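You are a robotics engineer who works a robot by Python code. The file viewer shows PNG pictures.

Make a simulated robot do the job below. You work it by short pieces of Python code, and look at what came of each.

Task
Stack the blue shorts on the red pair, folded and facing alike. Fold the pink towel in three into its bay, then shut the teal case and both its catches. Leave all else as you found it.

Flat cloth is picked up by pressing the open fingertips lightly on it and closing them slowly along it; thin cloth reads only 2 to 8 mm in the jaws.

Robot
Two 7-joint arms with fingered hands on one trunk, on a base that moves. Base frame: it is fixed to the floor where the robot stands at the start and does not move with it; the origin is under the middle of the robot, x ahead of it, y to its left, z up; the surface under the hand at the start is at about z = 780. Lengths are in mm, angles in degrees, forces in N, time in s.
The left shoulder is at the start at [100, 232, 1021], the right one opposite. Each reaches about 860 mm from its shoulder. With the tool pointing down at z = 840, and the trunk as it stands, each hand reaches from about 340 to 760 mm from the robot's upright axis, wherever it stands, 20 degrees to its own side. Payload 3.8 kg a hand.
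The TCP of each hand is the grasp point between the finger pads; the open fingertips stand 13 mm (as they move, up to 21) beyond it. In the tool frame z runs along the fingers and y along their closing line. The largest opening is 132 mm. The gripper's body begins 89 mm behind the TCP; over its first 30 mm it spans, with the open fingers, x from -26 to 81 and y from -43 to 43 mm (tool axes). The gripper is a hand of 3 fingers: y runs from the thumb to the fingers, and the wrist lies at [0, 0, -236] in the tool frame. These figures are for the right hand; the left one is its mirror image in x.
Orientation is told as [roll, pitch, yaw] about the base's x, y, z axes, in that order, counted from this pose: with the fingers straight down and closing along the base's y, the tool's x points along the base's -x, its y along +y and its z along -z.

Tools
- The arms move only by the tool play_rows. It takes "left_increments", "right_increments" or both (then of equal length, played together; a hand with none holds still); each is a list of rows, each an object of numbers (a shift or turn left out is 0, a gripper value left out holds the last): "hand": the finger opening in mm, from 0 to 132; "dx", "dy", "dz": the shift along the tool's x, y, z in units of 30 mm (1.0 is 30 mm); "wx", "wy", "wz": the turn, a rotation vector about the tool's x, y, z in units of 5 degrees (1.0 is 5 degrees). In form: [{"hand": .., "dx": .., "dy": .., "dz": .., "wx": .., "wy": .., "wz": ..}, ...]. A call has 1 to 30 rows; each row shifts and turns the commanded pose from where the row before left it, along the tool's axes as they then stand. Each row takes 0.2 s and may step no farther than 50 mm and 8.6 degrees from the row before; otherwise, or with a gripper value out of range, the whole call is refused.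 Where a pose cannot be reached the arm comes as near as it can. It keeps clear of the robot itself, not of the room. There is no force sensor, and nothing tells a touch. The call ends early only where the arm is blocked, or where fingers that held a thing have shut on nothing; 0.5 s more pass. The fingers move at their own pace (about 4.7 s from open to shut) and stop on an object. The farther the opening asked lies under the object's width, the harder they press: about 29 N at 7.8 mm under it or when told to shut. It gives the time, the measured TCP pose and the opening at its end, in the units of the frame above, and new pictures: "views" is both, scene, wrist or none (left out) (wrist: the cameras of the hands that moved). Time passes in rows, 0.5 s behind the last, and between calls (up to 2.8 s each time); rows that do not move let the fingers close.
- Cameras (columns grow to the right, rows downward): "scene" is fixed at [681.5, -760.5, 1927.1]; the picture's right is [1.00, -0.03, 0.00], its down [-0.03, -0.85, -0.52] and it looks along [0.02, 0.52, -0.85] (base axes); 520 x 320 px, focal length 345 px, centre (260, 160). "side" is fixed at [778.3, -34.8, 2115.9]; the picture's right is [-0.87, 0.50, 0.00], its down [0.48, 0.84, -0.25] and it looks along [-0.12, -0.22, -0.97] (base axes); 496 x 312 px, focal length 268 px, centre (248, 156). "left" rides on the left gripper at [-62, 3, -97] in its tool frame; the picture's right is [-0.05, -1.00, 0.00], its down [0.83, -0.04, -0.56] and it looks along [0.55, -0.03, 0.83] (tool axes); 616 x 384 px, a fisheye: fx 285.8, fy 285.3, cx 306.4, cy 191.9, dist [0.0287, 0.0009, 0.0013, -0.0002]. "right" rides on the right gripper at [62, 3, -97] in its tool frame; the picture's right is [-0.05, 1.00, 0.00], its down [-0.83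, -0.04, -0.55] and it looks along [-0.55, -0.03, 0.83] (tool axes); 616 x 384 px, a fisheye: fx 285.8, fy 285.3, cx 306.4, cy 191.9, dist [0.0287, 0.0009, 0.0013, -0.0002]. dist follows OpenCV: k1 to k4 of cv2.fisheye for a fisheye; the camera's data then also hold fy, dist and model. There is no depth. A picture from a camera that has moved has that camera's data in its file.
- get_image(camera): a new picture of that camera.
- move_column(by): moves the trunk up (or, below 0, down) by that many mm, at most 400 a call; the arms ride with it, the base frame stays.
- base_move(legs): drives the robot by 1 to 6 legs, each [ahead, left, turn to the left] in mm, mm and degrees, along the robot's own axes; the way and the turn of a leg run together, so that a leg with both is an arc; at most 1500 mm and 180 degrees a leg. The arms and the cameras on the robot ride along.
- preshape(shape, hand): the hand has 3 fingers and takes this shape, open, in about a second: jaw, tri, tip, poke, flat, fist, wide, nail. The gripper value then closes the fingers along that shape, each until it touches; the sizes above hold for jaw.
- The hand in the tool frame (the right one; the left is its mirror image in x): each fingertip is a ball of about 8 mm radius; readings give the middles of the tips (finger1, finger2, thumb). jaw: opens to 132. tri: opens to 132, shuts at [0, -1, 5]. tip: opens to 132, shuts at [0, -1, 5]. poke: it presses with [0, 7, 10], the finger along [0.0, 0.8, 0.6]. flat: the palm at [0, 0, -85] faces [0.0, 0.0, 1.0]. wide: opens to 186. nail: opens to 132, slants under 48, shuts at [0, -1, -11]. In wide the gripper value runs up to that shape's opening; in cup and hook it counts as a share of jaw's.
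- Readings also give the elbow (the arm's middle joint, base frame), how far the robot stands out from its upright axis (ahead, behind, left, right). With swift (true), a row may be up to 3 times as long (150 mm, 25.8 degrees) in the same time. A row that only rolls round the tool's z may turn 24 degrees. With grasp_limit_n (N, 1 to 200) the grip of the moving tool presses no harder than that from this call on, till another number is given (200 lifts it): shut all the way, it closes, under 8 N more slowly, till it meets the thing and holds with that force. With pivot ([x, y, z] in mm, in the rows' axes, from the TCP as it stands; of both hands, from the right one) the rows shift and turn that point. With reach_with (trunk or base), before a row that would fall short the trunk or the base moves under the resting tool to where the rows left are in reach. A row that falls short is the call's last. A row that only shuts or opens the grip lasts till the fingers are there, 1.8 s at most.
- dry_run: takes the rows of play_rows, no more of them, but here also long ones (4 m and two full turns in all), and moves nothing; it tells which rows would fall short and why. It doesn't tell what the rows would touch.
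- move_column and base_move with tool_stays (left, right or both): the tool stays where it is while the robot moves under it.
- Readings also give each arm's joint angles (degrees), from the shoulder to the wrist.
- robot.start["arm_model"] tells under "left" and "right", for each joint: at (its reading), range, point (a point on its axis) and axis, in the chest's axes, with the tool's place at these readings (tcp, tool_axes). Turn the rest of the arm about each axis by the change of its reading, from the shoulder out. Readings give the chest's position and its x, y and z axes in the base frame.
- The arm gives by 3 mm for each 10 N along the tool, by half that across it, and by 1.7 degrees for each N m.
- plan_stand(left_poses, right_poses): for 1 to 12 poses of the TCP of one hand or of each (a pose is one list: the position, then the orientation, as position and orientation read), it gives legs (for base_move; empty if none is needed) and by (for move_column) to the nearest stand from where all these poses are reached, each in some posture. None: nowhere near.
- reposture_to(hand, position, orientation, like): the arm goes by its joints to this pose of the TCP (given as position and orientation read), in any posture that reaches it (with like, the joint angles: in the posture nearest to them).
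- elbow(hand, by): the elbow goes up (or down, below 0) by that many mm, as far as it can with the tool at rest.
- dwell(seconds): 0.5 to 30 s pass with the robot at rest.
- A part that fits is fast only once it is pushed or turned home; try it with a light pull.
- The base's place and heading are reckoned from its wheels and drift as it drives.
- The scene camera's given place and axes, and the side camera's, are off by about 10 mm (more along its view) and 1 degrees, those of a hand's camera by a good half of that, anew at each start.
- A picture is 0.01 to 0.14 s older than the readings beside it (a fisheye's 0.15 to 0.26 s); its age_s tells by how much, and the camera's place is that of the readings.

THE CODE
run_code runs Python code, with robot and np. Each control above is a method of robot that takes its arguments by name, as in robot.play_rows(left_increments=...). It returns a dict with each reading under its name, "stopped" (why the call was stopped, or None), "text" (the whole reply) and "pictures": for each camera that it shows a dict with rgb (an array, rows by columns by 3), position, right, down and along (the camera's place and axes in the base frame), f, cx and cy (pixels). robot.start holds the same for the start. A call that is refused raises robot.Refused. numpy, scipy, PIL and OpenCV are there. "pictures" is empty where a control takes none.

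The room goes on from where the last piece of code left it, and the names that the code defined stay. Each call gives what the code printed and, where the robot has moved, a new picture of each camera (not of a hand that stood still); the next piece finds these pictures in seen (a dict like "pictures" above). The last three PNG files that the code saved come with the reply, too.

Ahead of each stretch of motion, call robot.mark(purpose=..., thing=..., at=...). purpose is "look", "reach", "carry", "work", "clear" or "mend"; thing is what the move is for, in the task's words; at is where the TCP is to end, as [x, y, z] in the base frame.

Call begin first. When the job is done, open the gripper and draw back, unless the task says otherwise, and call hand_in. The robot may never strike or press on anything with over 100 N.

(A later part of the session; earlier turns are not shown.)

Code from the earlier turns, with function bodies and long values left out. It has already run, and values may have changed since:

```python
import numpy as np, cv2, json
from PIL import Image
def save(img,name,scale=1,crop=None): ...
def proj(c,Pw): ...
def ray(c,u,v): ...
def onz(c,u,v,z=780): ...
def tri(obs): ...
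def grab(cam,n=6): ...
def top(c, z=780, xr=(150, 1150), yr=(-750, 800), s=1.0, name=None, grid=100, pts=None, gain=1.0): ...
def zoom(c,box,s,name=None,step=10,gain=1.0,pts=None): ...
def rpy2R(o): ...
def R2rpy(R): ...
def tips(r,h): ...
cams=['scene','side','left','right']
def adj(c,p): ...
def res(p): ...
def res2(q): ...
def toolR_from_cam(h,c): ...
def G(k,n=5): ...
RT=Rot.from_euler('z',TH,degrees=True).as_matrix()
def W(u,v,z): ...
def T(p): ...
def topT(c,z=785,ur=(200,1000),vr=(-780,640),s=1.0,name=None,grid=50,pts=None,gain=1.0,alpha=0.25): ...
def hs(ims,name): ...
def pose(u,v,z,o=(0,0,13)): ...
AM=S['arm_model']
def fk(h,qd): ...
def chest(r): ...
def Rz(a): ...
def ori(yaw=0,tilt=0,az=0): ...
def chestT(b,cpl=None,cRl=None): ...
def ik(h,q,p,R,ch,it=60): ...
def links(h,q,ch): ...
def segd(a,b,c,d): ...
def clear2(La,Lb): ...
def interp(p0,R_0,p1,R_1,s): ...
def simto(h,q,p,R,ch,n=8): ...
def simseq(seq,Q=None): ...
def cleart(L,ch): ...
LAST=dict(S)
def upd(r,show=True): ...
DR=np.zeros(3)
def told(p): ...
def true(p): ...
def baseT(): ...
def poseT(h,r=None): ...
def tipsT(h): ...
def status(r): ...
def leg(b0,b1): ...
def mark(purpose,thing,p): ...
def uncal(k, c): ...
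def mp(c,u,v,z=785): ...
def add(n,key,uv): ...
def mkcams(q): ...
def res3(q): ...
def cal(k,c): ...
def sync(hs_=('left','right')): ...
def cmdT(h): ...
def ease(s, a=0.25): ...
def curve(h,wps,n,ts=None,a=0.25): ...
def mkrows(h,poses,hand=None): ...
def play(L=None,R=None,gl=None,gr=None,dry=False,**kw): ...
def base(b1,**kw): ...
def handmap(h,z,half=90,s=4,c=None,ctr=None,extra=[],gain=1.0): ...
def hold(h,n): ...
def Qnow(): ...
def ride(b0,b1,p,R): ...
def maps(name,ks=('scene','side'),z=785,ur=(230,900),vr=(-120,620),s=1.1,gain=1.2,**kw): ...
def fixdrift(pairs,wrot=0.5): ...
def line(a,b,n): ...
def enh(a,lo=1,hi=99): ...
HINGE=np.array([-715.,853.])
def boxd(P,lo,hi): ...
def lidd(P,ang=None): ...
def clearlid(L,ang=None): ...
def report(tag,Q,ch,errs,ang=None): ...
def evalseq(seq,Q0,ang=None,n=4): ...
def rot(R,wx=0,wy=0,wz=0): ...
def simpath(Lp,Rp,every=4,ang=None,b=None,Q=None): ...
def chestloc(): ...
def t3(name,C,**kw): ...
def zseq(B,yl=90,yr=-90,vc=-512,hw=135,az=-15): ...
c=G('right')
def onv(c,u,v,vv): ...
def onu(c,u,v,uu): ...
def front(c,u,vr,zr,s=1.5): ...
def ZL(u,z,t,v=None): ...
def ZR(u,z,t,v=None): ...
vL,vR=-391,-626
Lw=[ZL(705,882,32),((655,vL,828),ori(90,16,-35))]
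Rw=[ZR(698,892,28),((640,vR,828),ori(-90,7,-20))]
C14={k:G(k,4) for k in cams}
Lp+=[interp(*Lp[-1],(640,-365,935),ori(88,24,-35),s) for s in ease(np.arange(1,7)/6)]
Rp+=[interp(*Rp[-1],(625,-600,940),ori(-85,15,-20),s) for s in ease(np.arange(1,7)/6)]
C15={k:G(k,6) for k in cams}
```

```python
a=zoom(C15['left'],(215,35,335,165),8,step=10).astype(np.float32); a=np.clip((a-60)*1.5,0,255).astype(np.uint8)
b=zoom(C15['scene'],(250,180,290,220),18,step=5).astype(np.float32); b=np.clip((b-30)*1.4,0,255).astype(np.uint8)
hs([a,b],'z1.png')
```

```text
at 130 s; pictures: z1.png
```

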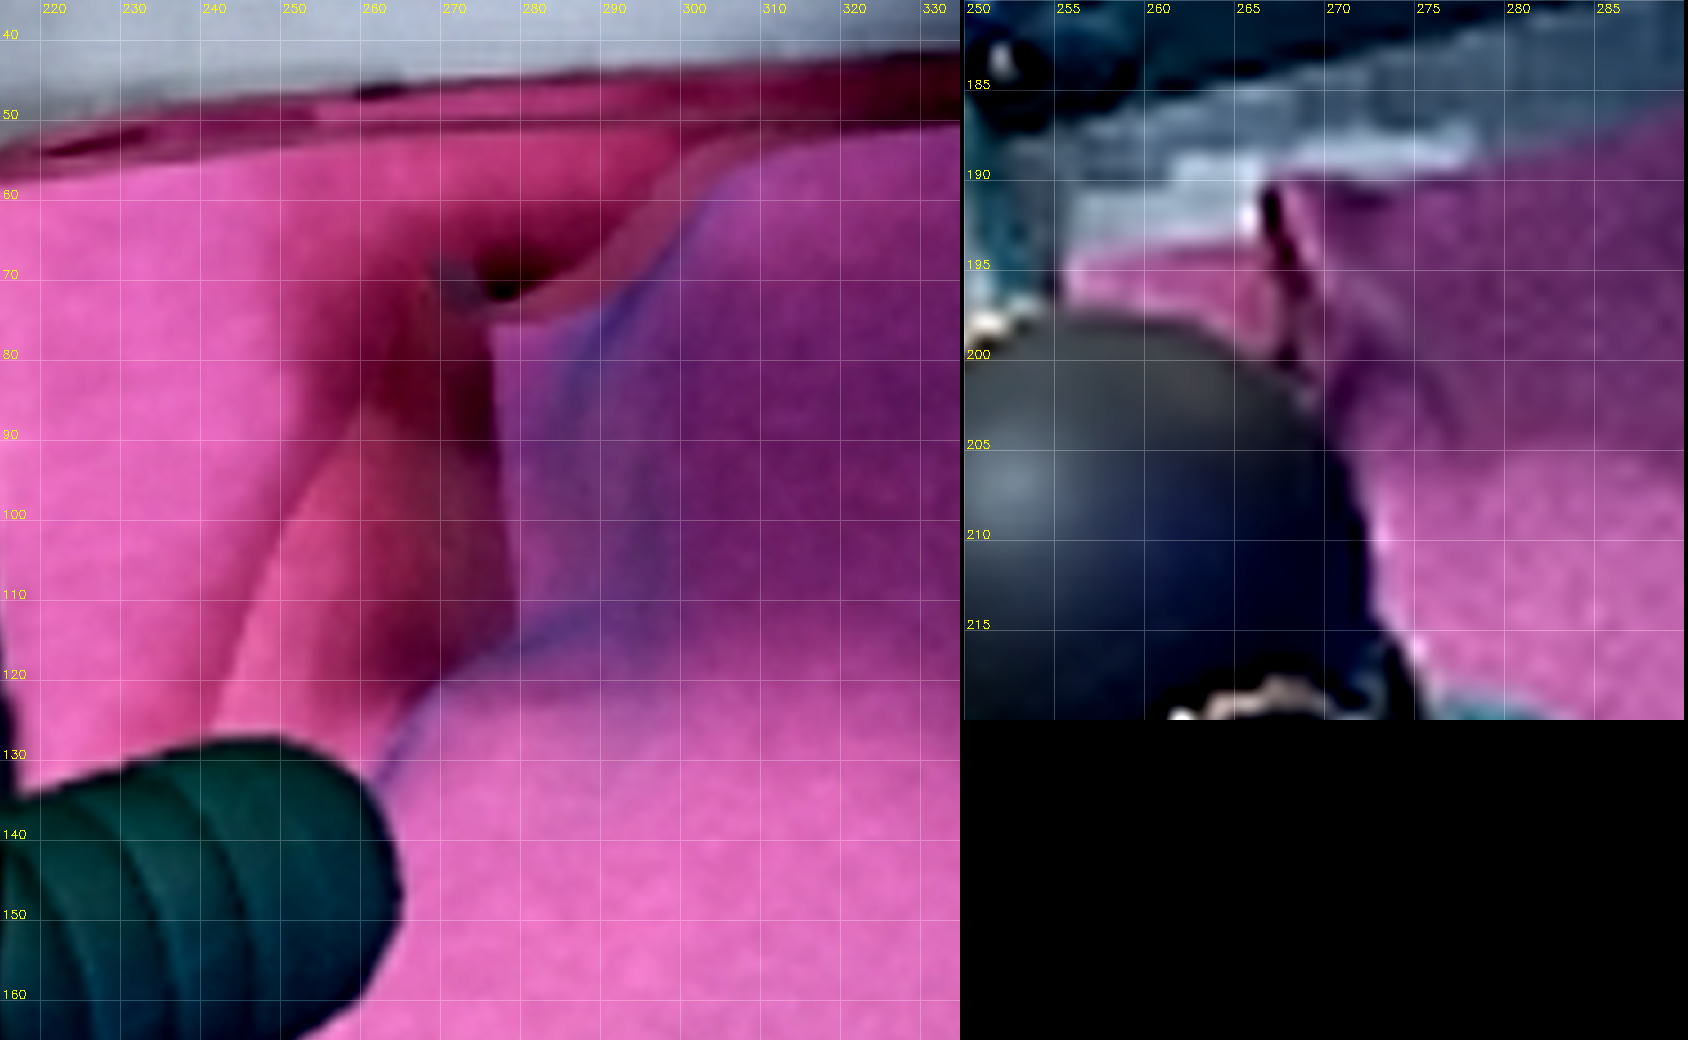

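```python
t3('crest',C15,left=(276.5,75),scene=(267.8,190.2))
for uv in [(269,68),(260,86),(249,102),(241,126)]: print('foot',T(onz(C15['left'],*uv,798)).round(0))
for uv in [(277,90),(279,110),(268,122)]: print('crest',T(onz(C15['left'],*uv,818)).round(0))
oS=ori(0,15,-25); fo=oS@np.array([12,13,5.]); print(fo,oS@np.array([-12,13,5.]),oS@np.array([0,-14,4.]))
tip=lambda u,v,z:(np.array([u,v,z])-fo,oS)
Lp=curve('left',[tip(645,-380,880),tip(647,-388,832)],12); Q=simpath(Lp,None,6)
Q=simpath(line(Lp[-1],tip(655,-388,809),3)+line(tip(655,-388,809),tip(622,-386,809),3),None,3,Q=Q)
```

```text
crest [ 654. -368.  835.] [[0.3, -0.0], [-0.1, 0.0]]
foot [ 657. -379.  798.]
foot [ 649. -394.  798.]
foot [ 640. -407.  798.]
foot [ 631. -430.  798.]
crest [ 659. -389.  818.]
crest [ 660. -407.  818.]
crest [ 651. -417.  818.]
[-10.32162648  12.21736158  -9.06642724] [13.00665395 12.53058955 -3.43675405] [  0.75556254 -14.3523246   -2.33236014]
5 err 0 arms 108 torso 297 lid 320/73 [126, 26, -56, 59, -108, 95, 22] [127, 65, -73, 66, 90, -91, 9] eL [ 491.  -64. 1052.] eR [ 281. -625. 1093.]
11 err 0 arms 83 torso 267 lid 284/73 [125, 17, -64, 44, -108, 88, -21] [127, 65, -73, 66, 90, -91, 9] eL [ 471. -109. 1026.] eR [ 281. -625. 1093.]
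2 err 0 arms 85 torso 261 lid 285/73 [123, 16, -64, 42, -109, 86, -23] [127, 65, -73, 66, 90, -91, 9] eL [ 470. -112. 1015.] eR [ 281. -625. 1093.]
5 err 0 arms 87 torso 271 lid 287/73 [121, 19, -64, 55, -109, 89, -14] [127, 65, -73, 66, 90, -91, 9] eL [ 481.  -92. 1008.] eR [ 281. -625. 1093.]
at 130 s; pictures: none, as the robot has not moved
```

```python
mark('mend','pink towel',tip(657,-398,809)[0])
Lp=curve('left',[tip(640,-385,880),tip(646,-397,836),tip(657,-398,810)],16,ts=[0.6,0.85,1])
r=play(Lp,None,10)
c=G('left',6); hs([zoom(c,(180,60,440,300),3.5,step=0),topT(c,z=800,ur=(580,720),vr=(-470,-330),s=6,grid=20,pts=tipsT('left'))],'z1.png'); print(tipsT('left').round(1))
```

```text
Traceback (most recent call last):
  File "code72", line 4, in <module>
    r=play(Lp,None,10)
  File "code17", line 50, in play
    r=robot.play_rows(**args,**kw); upd(r)
Refused: row 4 steps farther than a row can; nothing moved
at 130 s; pictures: scene, side
```

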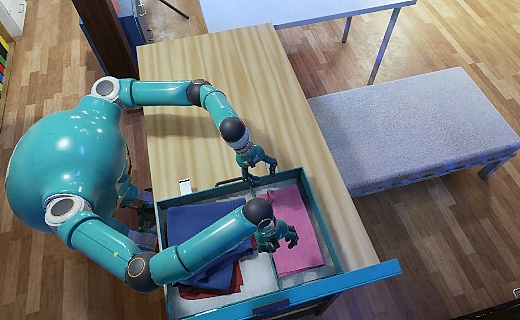

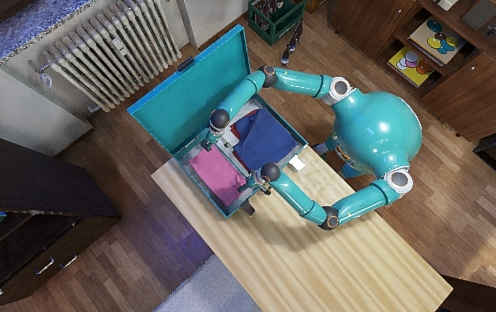

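```python
Lp=curve('left',[(tip(640,-388,875)[0],ori(20,16,-27)),tip(646,-397,836),tip(657,-398,810)],18,ts=[0.62,0.86,1],a=0.2)
r=play(Lp,None,10)
c=G('left',6); hs([zoom(c,(180,60,440,300),3.5,step=0),topT(c,z=800,ur=(580,720),vr=(-470,-330),s=6,grid=20,pts=tipsT('left'))],'z1.png'); print(tipsT('left').round(1))
```

```text
t 134.1 stopped None base [  35.2 -142.2  -15.6] chest z 1007.5
  left [ 666.9 -410.5  821.2] rpy [ -6.4 -13.5   0.8] gap 9.2 q [125, 12, -65, 35, -108, 85, -26] elb [ 458. -131. 1021.]
  right [ 625.5 -599.7  940.1] rpy [ 13.8  -6.2 -85.8] gap 32.8 q [127, 65, -74, 65, 90, -91, 9] elb [ 281. -625. 1093.]
   left meas-cmd [-0.4 -0.3  2.1] tips [[-11.7, 13.3, 5.2], [12.4, 12.1, 4.8], [0.5, -13.2, 3.7]]
[[ 679.7 -397.7  817.5]
 [ 656.1 -399.2  812.4]
 [ 667.1 -424.1  818.9]]
at 134 s; pictures: scene, left, side, z1.png
```

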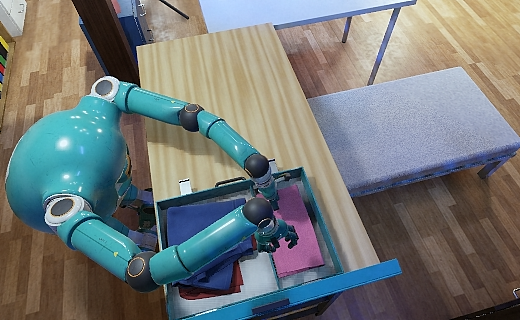

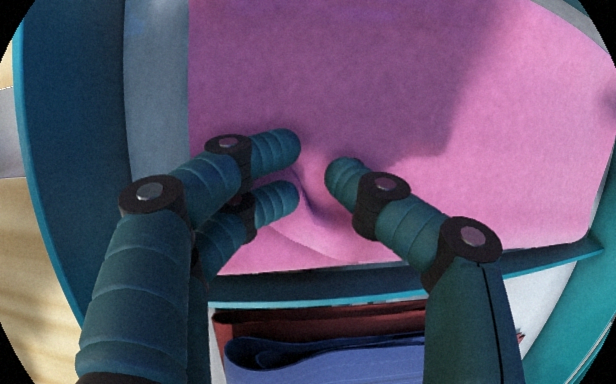

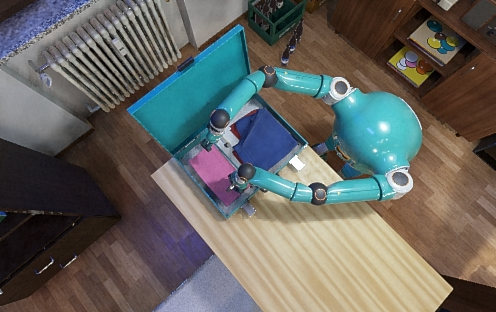

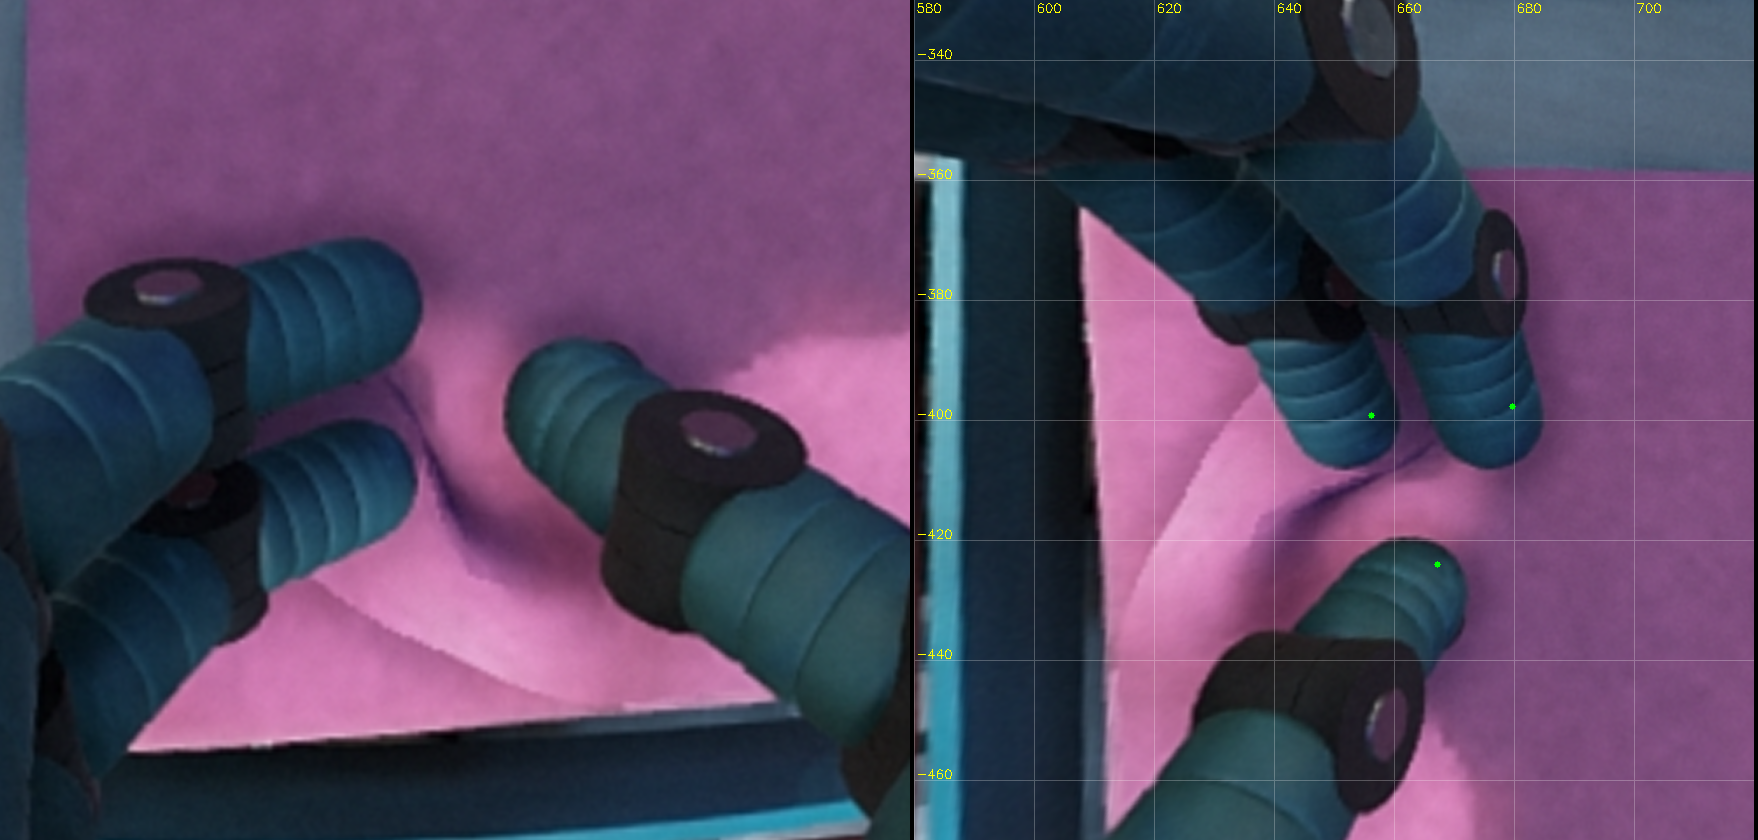

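```python
mark('mend','pink towel',tip(631,-394,811)[0])
Lp=line(cmdT('left'),tip(631,-394,811),5)+line(tip(631,-394,811),tip(633,-392,835),2)+line(tip(633,-392,835),tip(640,-380,885),3)
r=play(Lp,None)
c=G('left',6); hs([zoom(c,(150,0,470,260),3,step=0),topT(c,z=800,ur=(580,800),vr=(-520,-320),s=4,grid=20)],'z1.png')
```

```text
t 136.5 stopped None base [  35.2 -142.2  -15.6] chest z 1007.5
  left [ 649.7 -391.9  895.5] rpy [ -6.4 -13.4   0.9] gap 8.8 q [129, 19, -63, 47, -105, 93, -20] elb [ 473. -102. 1057.]
  right [ 625.6 -599.8  940. ] rpy [ 13.8  -6.2 -85.8] gap 32.8 q [127, 65, -74, 65, 90, -91, 9] elb [ 281. -625. 1093.]
   left meas-cmd [-0.6  0.4  1.4] tips [[-11.7, 13.3, 5.2], [11.8, 12.6, 5.8], [0.5, -13.2, 3.7]]
at 137 s; pictures: scene, left, side, z1.png
```

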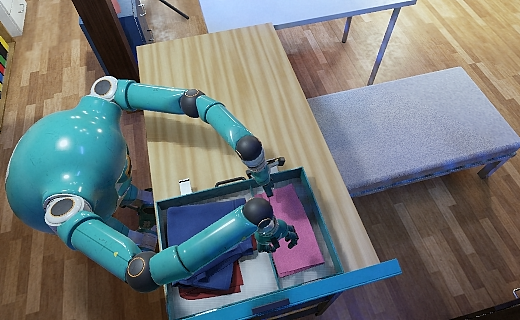

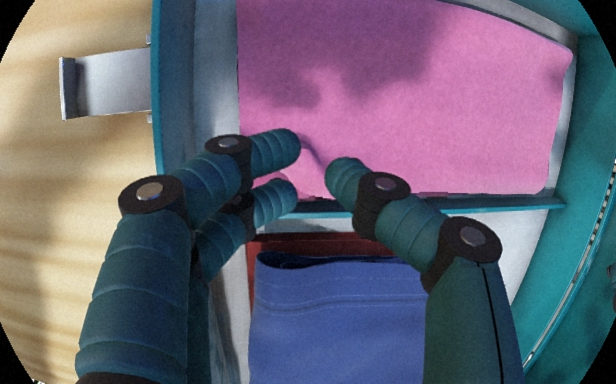

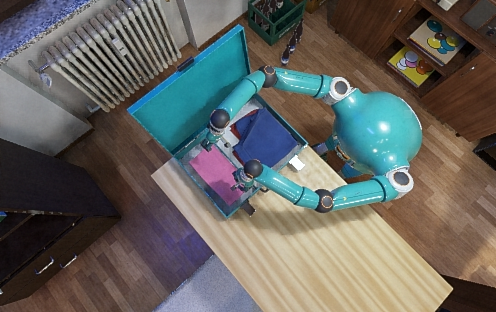

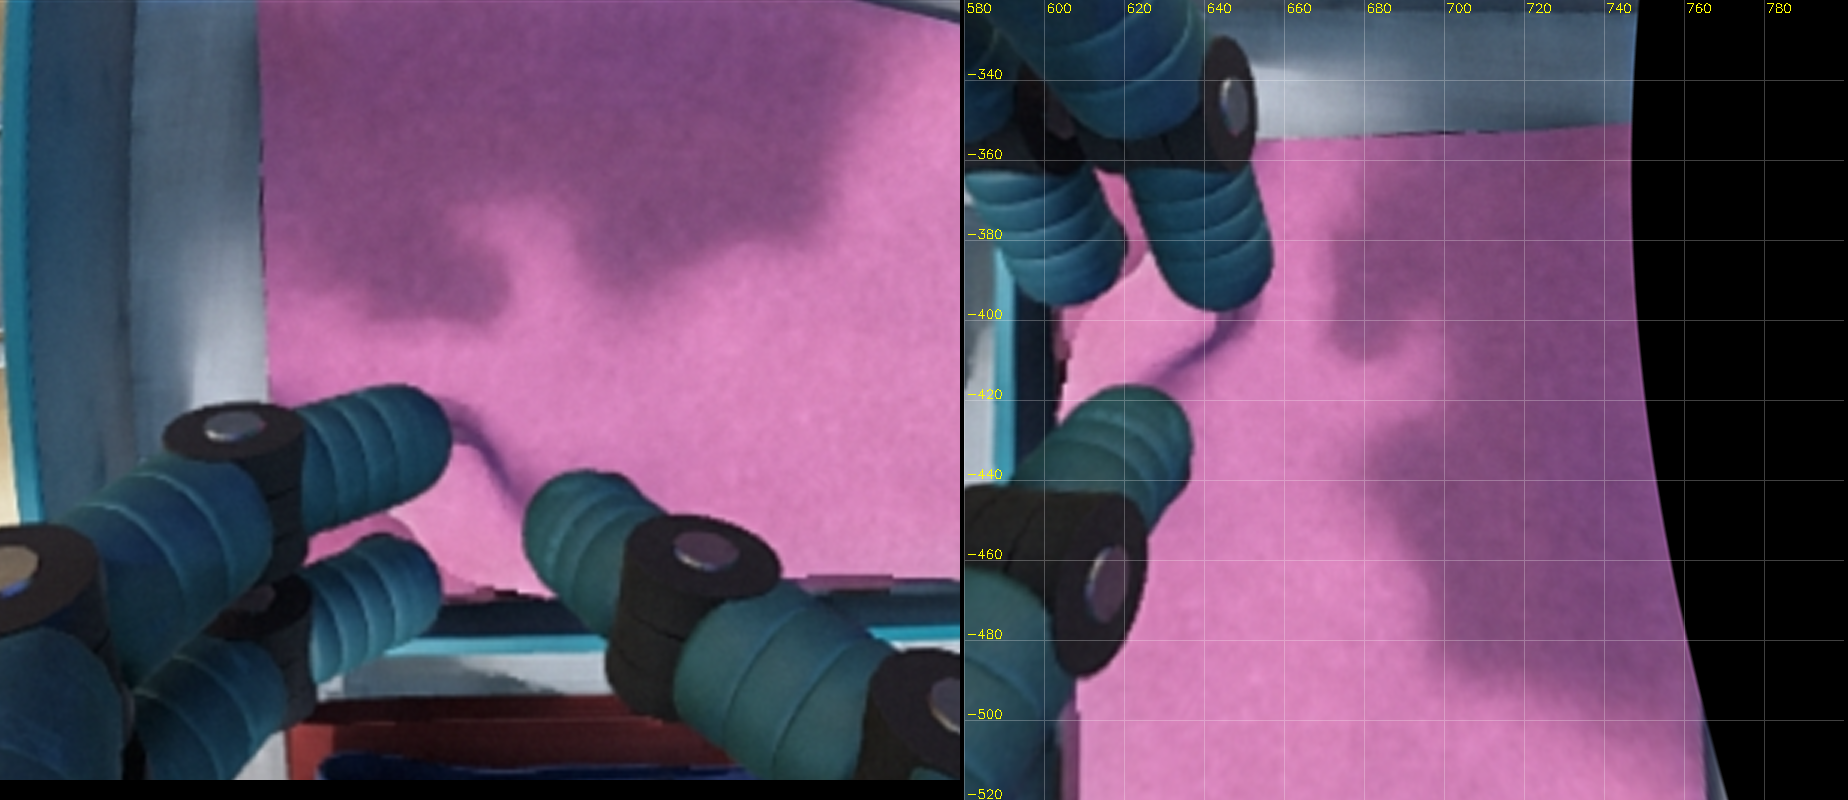

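```python
C16={k:G(k,12) for k in cams}
def con(a,o=40,g=1.4): return np.clip((a.astype(np.float32)-o)*g,0,255).astype(np.uint8)
hs([con(zoom(C16['scene'],(248,178,298,228),16,step=0)),con(zoom(C16['side'],(218,165,263,215),16,step=0))],'z1.png')
Image.fromarray(con(zoom(C16['left'],(225,110,365,230),9,step=10),50,1.5)).save('z2.png')
```

```text
at 137 s; pictures: z1.png, z2.png
```

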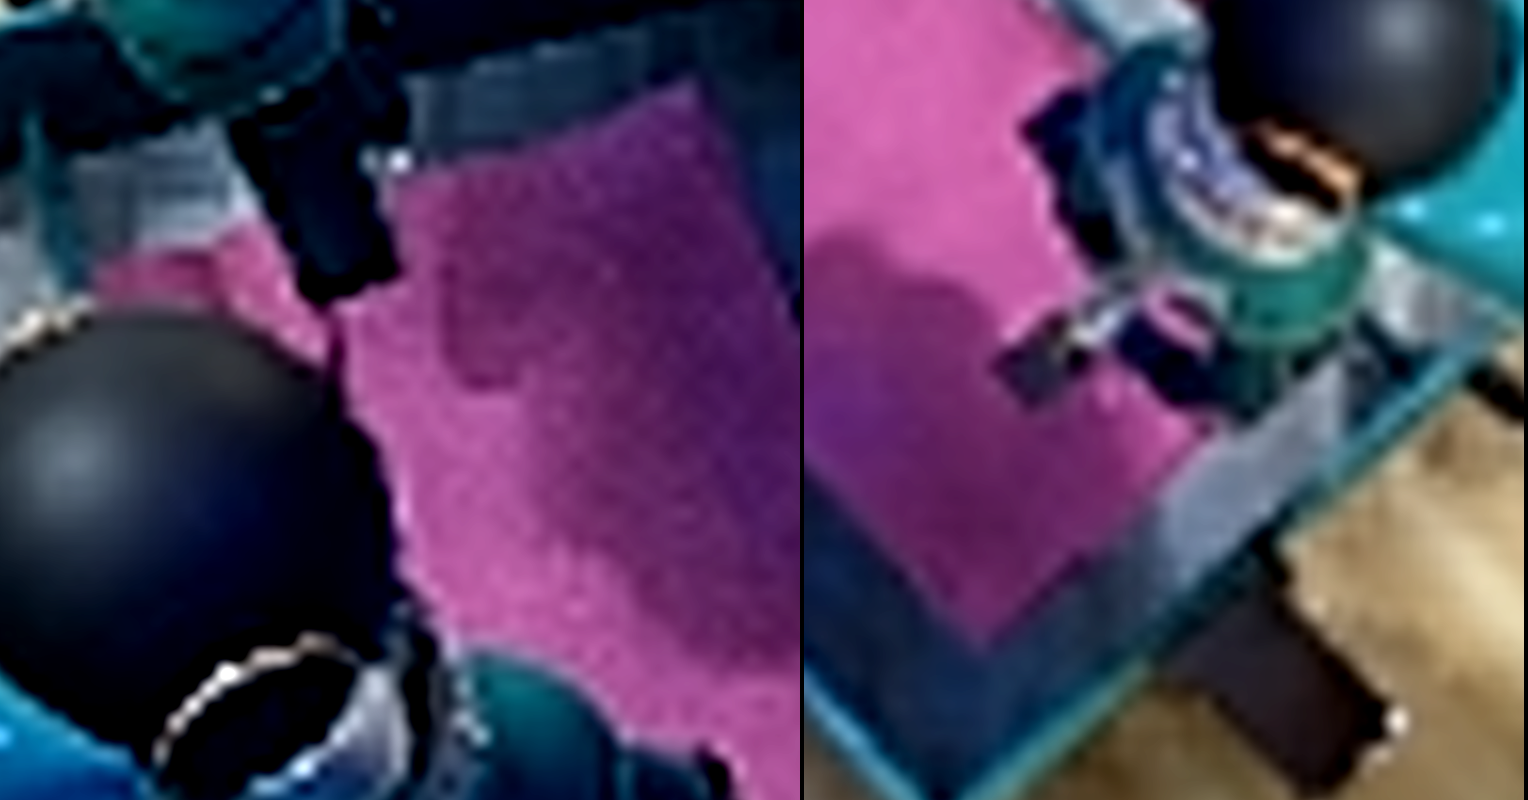

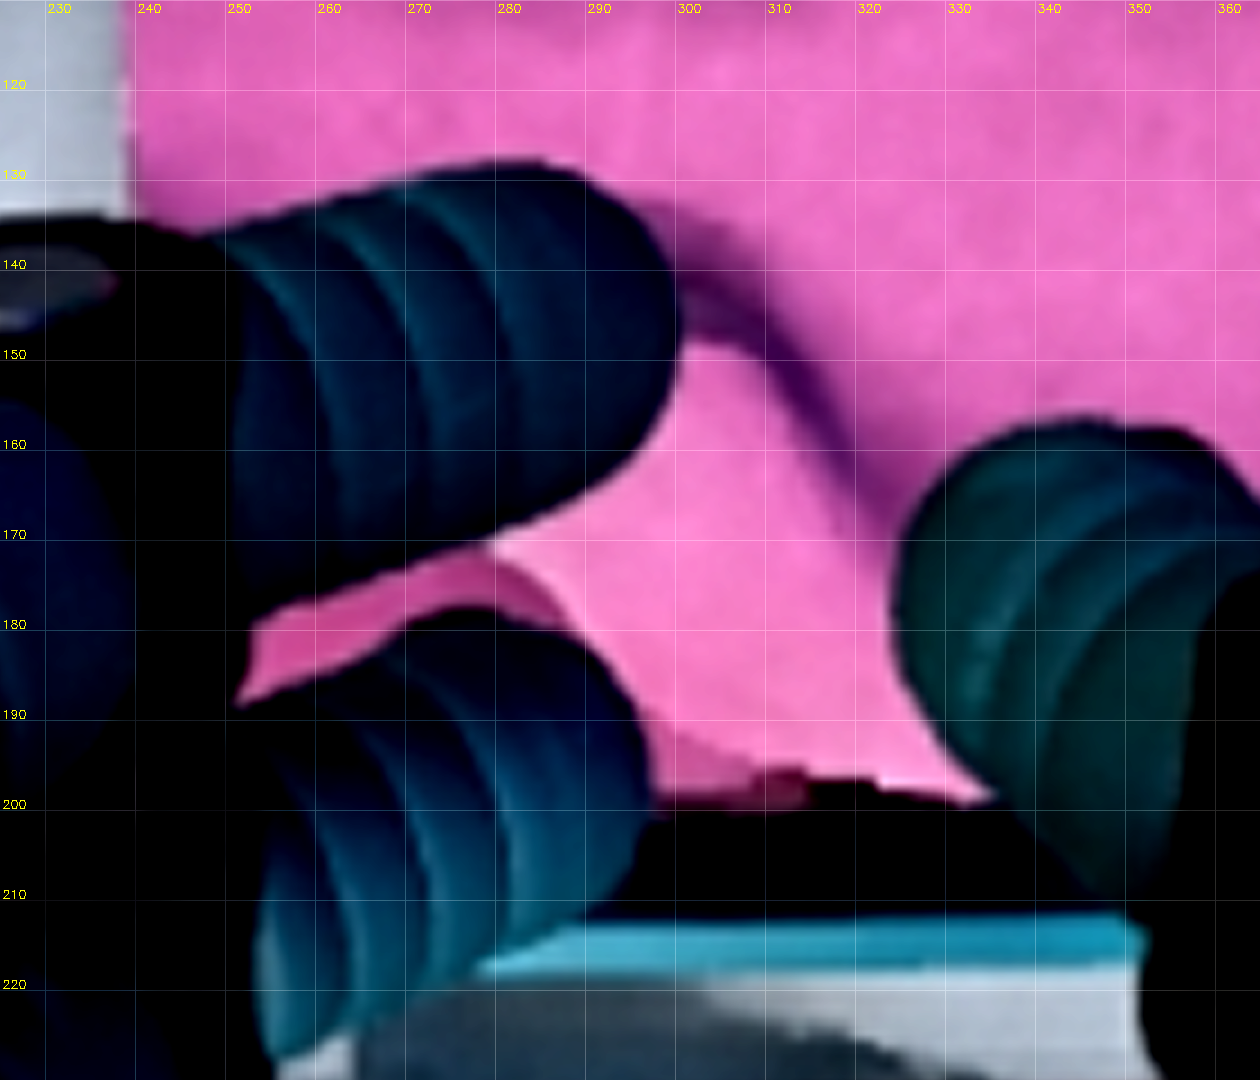

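```python
t3('hinge near mid',C16,scene=(205,312.5),side=(238.3,102))
t3('hinge far mid',C16,scene=(311,281.2),side=(189.7,142.7))
def lidpose(th,Rr=410,n=20,uu=533,al=0,be=0,flip=False):
    a=np.radians(th); rad=np.array([0,np.cos(a),np.sin(a)]); nor=np.array([0,-np.sin(a),np.cos(a)])
    p=np.array([uu,HINGE[0],HINGE[1]])+Rr*rad+n*nor
    b=np.radians(th+al); r2=np.array([0,np.cos(b),np.sin(b)]); n2=np.array([0,-np.sin(b),np.cos(b)])
    z=-r2*np.cos(np.radians(be))+np.array([1,0,0])*np.sin(np.radians(be)); y=n2 if flip else -n2
    return p,np.stack([np.cross(y,z),y,z],1)
parkL=((560,60,960),ori(20,25,-30))
for flip in(False,True):
  for al0,al1,be0,be1 in[(-25,30,30,30),(-15,35,35,35),(-30,40,25,25)]:
    print('== flip',flip,al0,al1,be0,be1); Q=Qnow(); ch=chestT(baseT(),*chestloc())
    Q['left']=simto('left',Q['left'],*parkL,ch)[0]
    Q['right']=simto('right',Q['right'],(520,-640,1200),ori(-120 if flip else -40,50,-30),ch)[0]
    for th in(99,80,60,40,20,0):
        s=1-th/99; P_=lidpose(th,al=al0+(al1-al0)*s,be=be0+(be1-be0)*s,flip=flip); Q['right'],ep,er=simto('right',Q['right'],*P_,ch)
        L={h:links(h,Q[h],ch) for h in Q}
        print(th,'err %.0f %.0f arms %.0f torso %.0f'%(ep,er,clear2(L['left'],L['right']),cleart(L['right'],ch)),clearlid(L['right'],th),Q['right'].round().astype(int).tolist(),L['right'][0][1].round())
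```

```text
hinge near mid [ 371. -709.  866.] [[-0.0, -0.0], [-0.0, 0.0]]
hinge far mid [ 691. -708.  868.] [[0.2, 0.0], [0.1, -0.0]]
== flip False -25 30 30 30
99 err 23 2 arms 358 torso 374 [168, 117, 33, -24, 28] [164, 59, -76, 6, 72, -97, -132] [ 242. -552. 1243.]
80 err 69 10 arms 358 torso 339 [152, 151, 103, 42, 101] [169, 38, -78, 2, 67, -100, -131] [ 272. -440. 1269.]
60 err 173 13 arms 336 torso 290 [121, 147, 184, 129, 175] [170, 17, -31, 2, 16, -96, -118] [ 272. -334. 1268.]
40 err 221 13 arms 314 torso 267 [71, 137, 226, 175, 212] [170, 7, 0, 2, -16, -95, -97] [ 270. -293. 1257.]
20 err 300 20 arms 114 torso 192 [103, 196, 315, 269, 297] [170, -13, 1, 2, -14, -94, -81] [ 254. -195. 1203.]
0 err 189 10 arms 15 torso 117 [90, 132, 151, 94, 146] [134, -23, -84, 2, 38, -92, -80] [ 315. -184. 1002.]
== flip False -15 35 35 35
99 err 29 3 arms 358 torso 383 [130, 82, 26, -28, 15] [161, 68, -74, 18, 82, -99, -122] [ 218. -594. 1225.]
80 err 0 0 arms 358 torso 385 [20, 0, 48, -8, 40] [161, 71, -73, 53, 83, -104, -97] [ 205. -609. 1218.]
60 err 0 0 arms 358 torso 384 [17, 5, 49, -8, 41] [159, 69, -74, 84, 83, -107, -70] [ 216. -603. 1216.]
40 err 0 0 arms 339 torso 356 [41, 72, 47, -8, 39] [157, 58, -79, 103, 80, -109, -48] [ 263. -559. 1217.]
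20 err 0 0 arms 221 torso 262 [82, 106, 45, -9, 38] [152, 42, -88, 110, 75, -111, -28] [ 325. -486. 1192.]
0 err 0 0 arms 175 torso 184 [139, 121, 43, -10, 36] [142, 25, -102, 108, 67, -112, -15] [ 375. -412. 1120.]
== flip False -30 40 25 25
99 err 24 2 arms 358 torso 377 [154, 119, 35, -25, 36] [162, 61, -78, 17, 69, -100, -128] [ 239. -566. 1234.]
80 err 0 0 arms 358 torso 379 [26, 26, 54, -7, 57] [162, 64, -77, 48, 73, -110, -103] [ 230. -576. 1232.]
60 err 0 0 arms 358 torso 377 [-9, -7, 58, -6, 60] [162, 62, -80, 76, 81, -115, -75] [ 238. -567. 1234.]
40 err 0 0 arms 317 torso 361 [29, 74, 56, -7, 59] [160, 52, -84, 92, 85, -115, -51] [ 277. -526. 1229.]
20 err 0 0 arms 202 torso 295 [76, 115, 54, -8, 56] [152, 38, -88, 100, 82, -115, -31] [ 333. -468. 1189.]
0 err 0 0 arms 150 torso 225 [132, 132, 51, -10, 53] [139, 25, -95, 100, 73, -114, -18] [ 378. -419. 1106.]
== flip True -25 30 30 30
99 err 23 2 arms 358 torso 375 [165, 115, 33, -24, 78] [163, 59, -72, 8, 68, -98, 49] [ 239. -556. 1241.]
80 err 73 10 arms 358 torso 340 [153, 152, 108, 48, 152] [169, 38, -73, 2, 61, -100, 49] [ 267. -440. 1273.]
60 err 141 7 arms 356 torso 322 [81, 101, 154, 103, 200] [170, 26, -1, 2, -15, -96, 67] [ 260. -395. 1284.]
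40 err 221 13 arms 315 torso 268 [70, 136, 226, 175, 274] [170, 7, 0, 2, -16, -95, 83] [ 270. -294. 1257.]
20 err 300 20 arms 114 torso 192 [103, 196, 315, 269, 365] [170, -13, 1, 2, -14, -94, 99] [ 254. -195. 1203.]
0 err 189 10 arms 15 torso 117 [90, 132, 151, 94, 196] [134, -23, -84, 2, 38, -92, 100] [ 315. -184. 1002.]
== flip True -15 35 35 35
99 err 29 3 arms 358 torso 383 [129, 82, 26, -28, 73] [161, 68, -71, 18, 79, -99, 58] [ 218. -594. 1224.]
80 err 0 0 arms 358 torso 385 [18, -2, 48, -8, 95] [160, 71, -71, 53, 81, -105, 83] [ 208. -609. 1215.]
60 err 0 0 arms 359 torso 383 [13, 2, 49, -8, 95] [158, 69, -72, 84, 82, -108, 109] [ 221. -604. 1212.]
40 err 0 0 arms 339 torso 356 [37, 69, 47, -8, 93] [156, 58, -77, 103, 79, -111, 132] [ 267. -560. 1212.]
20 err 0 0 arms 221 torso 262 [79, 104, 45, -9, 91] [151, 42, -87, 110, 74, -112, 151] [ 328. -488. 1187.]
0 err 0 0 arms 176 torso 184 [137, 119, 43, -10, 89] [141, 25, -101, 108, 66, -113, 164] [ 376. -415. 1115.]
== flip True -30 40 25 25
99 err 24 3 arms 358 torso 371 [179, 131, 36, -24, 79] [163, 56, -73, 5, 63, -98, 47] [ 250. -540. 1244.]
80 err 52 7 arms 358 torso 340 [151, 149, 93, 31, 135] [168, 38, -74, 2, 59, -102, 50] [ 273. -442. 1268.]
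60 err 152 13 arms 336 torso 290 [120, 147, 176, 117, 221] [170, 18, -37, 2, 20, -101, 62] [ 273. -334. 1267.]
40 err 201 12 arms 319 torso 272 [69, 133, 216, 161, 262] [170, 8, 0, 2, -14, -99, 83] [ 270. -301. 1260.]
20 err 284 19 arms 150 torso 207 [102, 195, 302, 253, 351] [170, -10, 1, 2, -10, -97, 98] [ 259. -211. 1214.]
0 err 381 26 arms 7 torso 143 [187, 281, 398, 355, 449] [170, -23, -20, 2, 10, -94, 105] [ 233. -149. 1161.]
at 137 s; pictures: none, as the robot has not moved
```

```python
HINGE=np.array([-710.,857.]); LIDA=100
def bp(P_): 
    p,R=P_; return list(map(float,RT@told(p)))+list(map(float,R2rpy(RT@Rz(DR[2])@R)))
print(robot.plan_stand(right_poses=[bp(lidpose(th,al=-15+50*(1-th/99),be=30,flip=True)) for th in(99,70,45,20,0)])['text'])
def arc_eval(B,al0,al1,be0,be1,flip,verbose=False,uu=533):
    Q=Qnow(); ch=chestT(B,*chestloc()); out=[]
    Q['left']=simto('left',Q['left'],(520,-560,1230),lidpose(70,al=al0,be=be0,flip=flip)[1],ch)[0]
    for th in(100,80,60,40,20,0):
        s=1-th/100; P_=lidpose(th,uu=uu,al=al0+(al1-al0)*s,be=be0+(be1-be0)*s,flip=flip); Q['left'],ep,er=simto('left',Q['left'],*P_,ch,n=4)
        L=links('left',Q['left'],ch); rg=np.array(AM['left']['range']); m=np.minimum(Q['left']-rg[:,0],rg[:,1]-Q['left'])
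        out.append((ep+3*er,min(clearlid(L,th)[:3]),cleart(L,ch),m.min(),m.argmin()+1))
        if verbose: print(th,Q['left'].round().astype(int).tolist(),L[0][1].round(),L[1][1].round())
    return np.array(out)
for B in [(45,-330,-35),(45,-400,-25),(45,-400,-40),(20,-480,-30),(45,-480,-15)]:
  for pr in [(-30,25,20,20),(-25,25,30,30)]:
    o=arc_eval(B,*pr,False); print(B,pr,'err',o[:,0].round(),'lid',o[:,1].min(),'torso',o[:,2].min().round(),'marg',o[:,3].round(),o[:,4])
```

```text
legs: [[150.0, -75.0, 0.0], [0.0, 0.0, 15.0]]
by: 100.0
(45, -330, -35) (-30, 25, 20, 20) err [ 89.  34. 187. 356. 520. 673.] lid 43.0 torso 263.0 marg [4. 0. 0. 0. 0. 0.] [1. 1. 1. 1. 1. 1.]
(45, -330, -35) (-25, 25, 30, 30) err [ 90.  40. 200. 377. 564. 754.] lid 35.0 torso 249.0 marg [3. 0. 0. 0. 0. 0.] [1. 1. 1. 1. 1. 1.]
(45, -400, -25) (-30, 25, 20, 20) err [71.  0.  0.  0.  0.  0.] lid 35.0 torso 259.0 marg [ 2.  5. 15. 21.  3.  0.] [1. 1. 1. 4. 4. 2.]
(45, -400, -25) (-25, 25, 30, 30) err [71.  0.  0.  0. 41. 63.] lid 25.0 torso 256.0 marg [ 1.  2.  6. 13.  0.  0.] [1. 1. 1. 1. 2. 2.]
(45, -400, -40) (-30, 25, 20, 20) err [27.  0.  0.  0. 91. 65.] lid 8.0 torso 248.0 marg [ 5.  3.  7. 17.  0.  0.] [1. 6. 6. 4. 1. 2.]
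(45, -400, -40) (-25, 25, 30, 30) err [26.  0.  0.  0. 76. 93.] lid 8.0 torso 247.0 marg [ 4.  0.  1. 12.  0.  0.] [1. 6. 6. 4. 1. 2.]
(20, -480, -30) (-30, 25, 20, 20) err [ 15.  97. 224. 342. 433. 665.] lid -3.0 torso 280.0 marg [1. 0. 0. 0. 0. 0.] [1. 1. 1. 1. 1. 2.]
(20, -480, -30) (-25, 25, 30, 30) err [ 11. 115. 247. 379. 489. 747.] lid -4.0 torso 267.0 marg [0. 0. 0. 0. 0. 0.] [1. 1. 1. 1. 1. 2.]
(45, -480, -15) (-30, 25, 20, 20) err [52.  0.  0.  0.  0.  0.] lid 27.0 torso 261.0 marg [ 1.  7. 20. 26. 13. 11.] [1. 1. 1. 4. 4. 2.]
(45, -480, -15) (-25, 25, 30, 30) err [ 61.  94. 208. 356. 495. 609.] lid 3.0 torso 229.0 marg [0. 0. 0. 0. 0. 0.] [1. 1. 1. 1. 1. 1.]
at 137 s; pictures: scene, side
```

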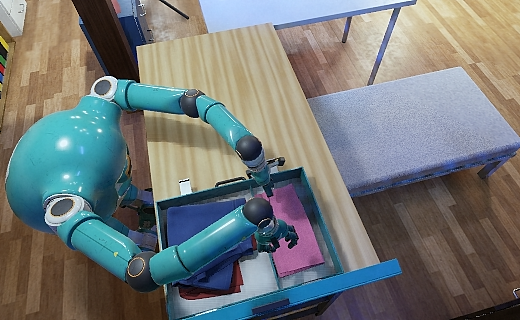

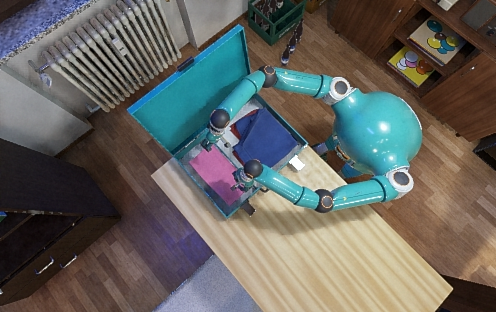

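```python
import inspect
cs=G('scene',4); cd=G('side',4)
zoom(cs,(150,20,400,260),4,'sc.png')
zoom(cd,(130,40,380,280),4,'sd.png')
```

```text
at 137 s; pictures: sc.png, sd.png
```

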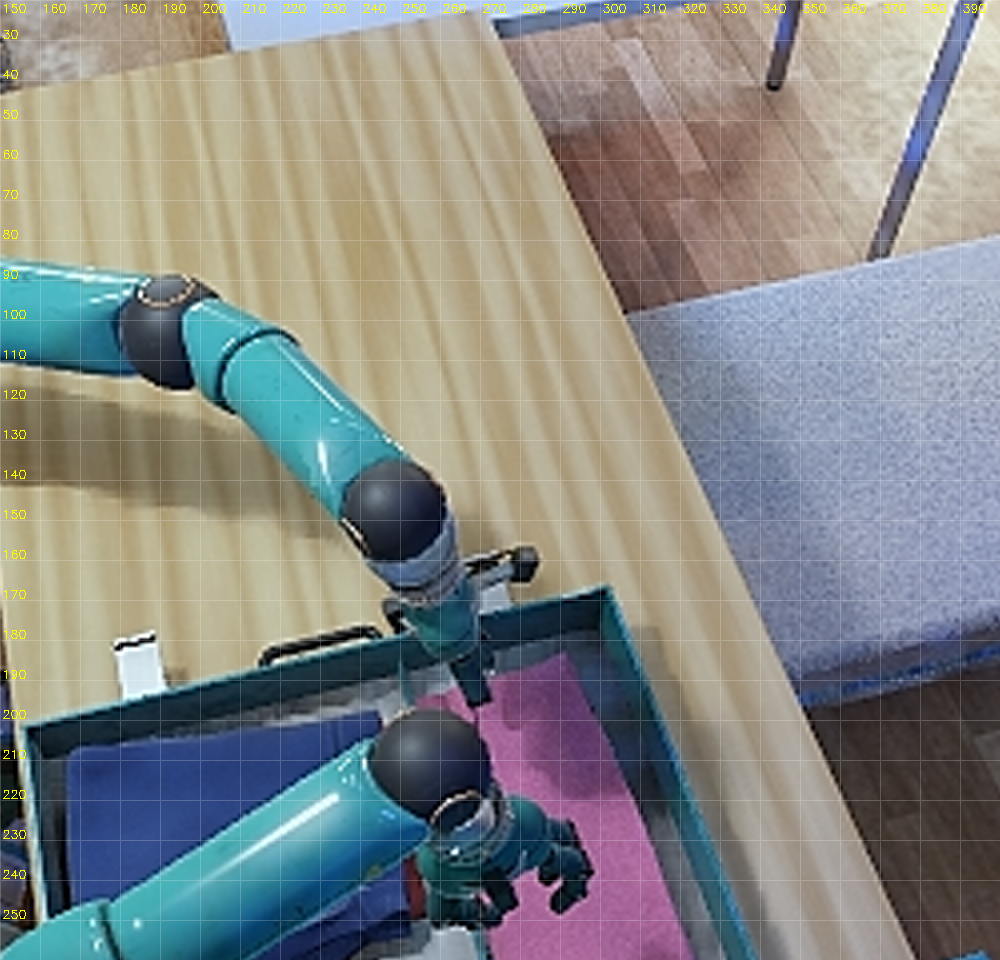

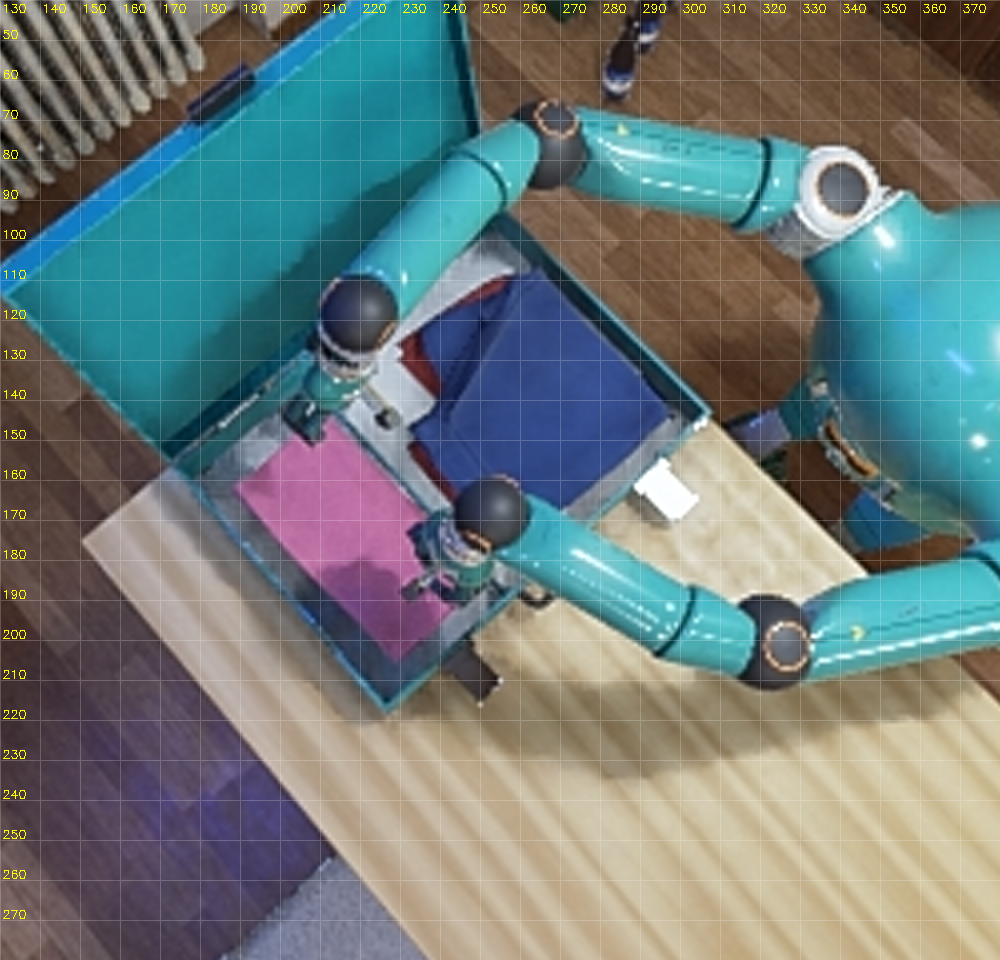

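```python
cl=G('left',4); cr=G('right',4)
zoom(cl,(0,0,616,384),2,'l.png',50)
zoom(cr,(0,0,616,384),2,'r.png',50)
print(LAST['text'])
print(AM['right']['range'],AM['left']['range'])
```

```text
time_s: 0.0
left_position: [403.9, 173.5, 964.2]
left_orientation: [0.0, -0.3, -0.1]
left_finger_gap: 131.9
left_shape: jaw
left_fingertips: [[-12.1, 74.2, 5.8], [11.6, 73.9, 5.5], [0.0, -74.8, 4.2]]
left_joint angles: [141.6, 79.5, -76.5, 121.1, -60.0, 97.0, -15.2]
left_elbow: [302.0, 450.1, 1148.8]
right_position: [400.9, -177.0, 988.2]
right_orientation: [-0.2, 0.4, 0.1]
right_finger_gap: 131.9
right_shape: jaw
right_fingertips: [[12.2, 74.0, 5.1], [-11.6, 74.3, 4.4], [0.1, -75.1, 4.7]]
right_joint angles: [148.4, 79.9, -81.3, 118.5, 123.7, -98.3, -17.3]
right_elbow: [292.0, -448.0, 1166.9]
trunk travel left (down, up): [-308.0, 174.0]
robot x, y, heading: [2.7, 1.8, -0.1]
stands out: [490.0, 290.0, 520.0, 510.0]
chest position: [53.8, 0.0, 1008.9]
chest axes: [[0.8476, 0.0, -0.5306], [0.0, 1.0, 0.0], [0.5306, 0.0, 0.8476]]
[[-66.0, 170.0], [-23.0, 147.0], [-147.0, 147.0], [2.0, 144.0], [-164.0, 164.0], [-115.0, 115.0], [-172.0, 172.0]] [[-66.0, 170.0], [-23.0, 147.0], [-147.0, 147.0], [2.0, 144.0], [-164.0, 164.0], [-115.0, 115.0], [-172.0, 172.0]]
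at 137 s; pictures: l.png, r.png
```

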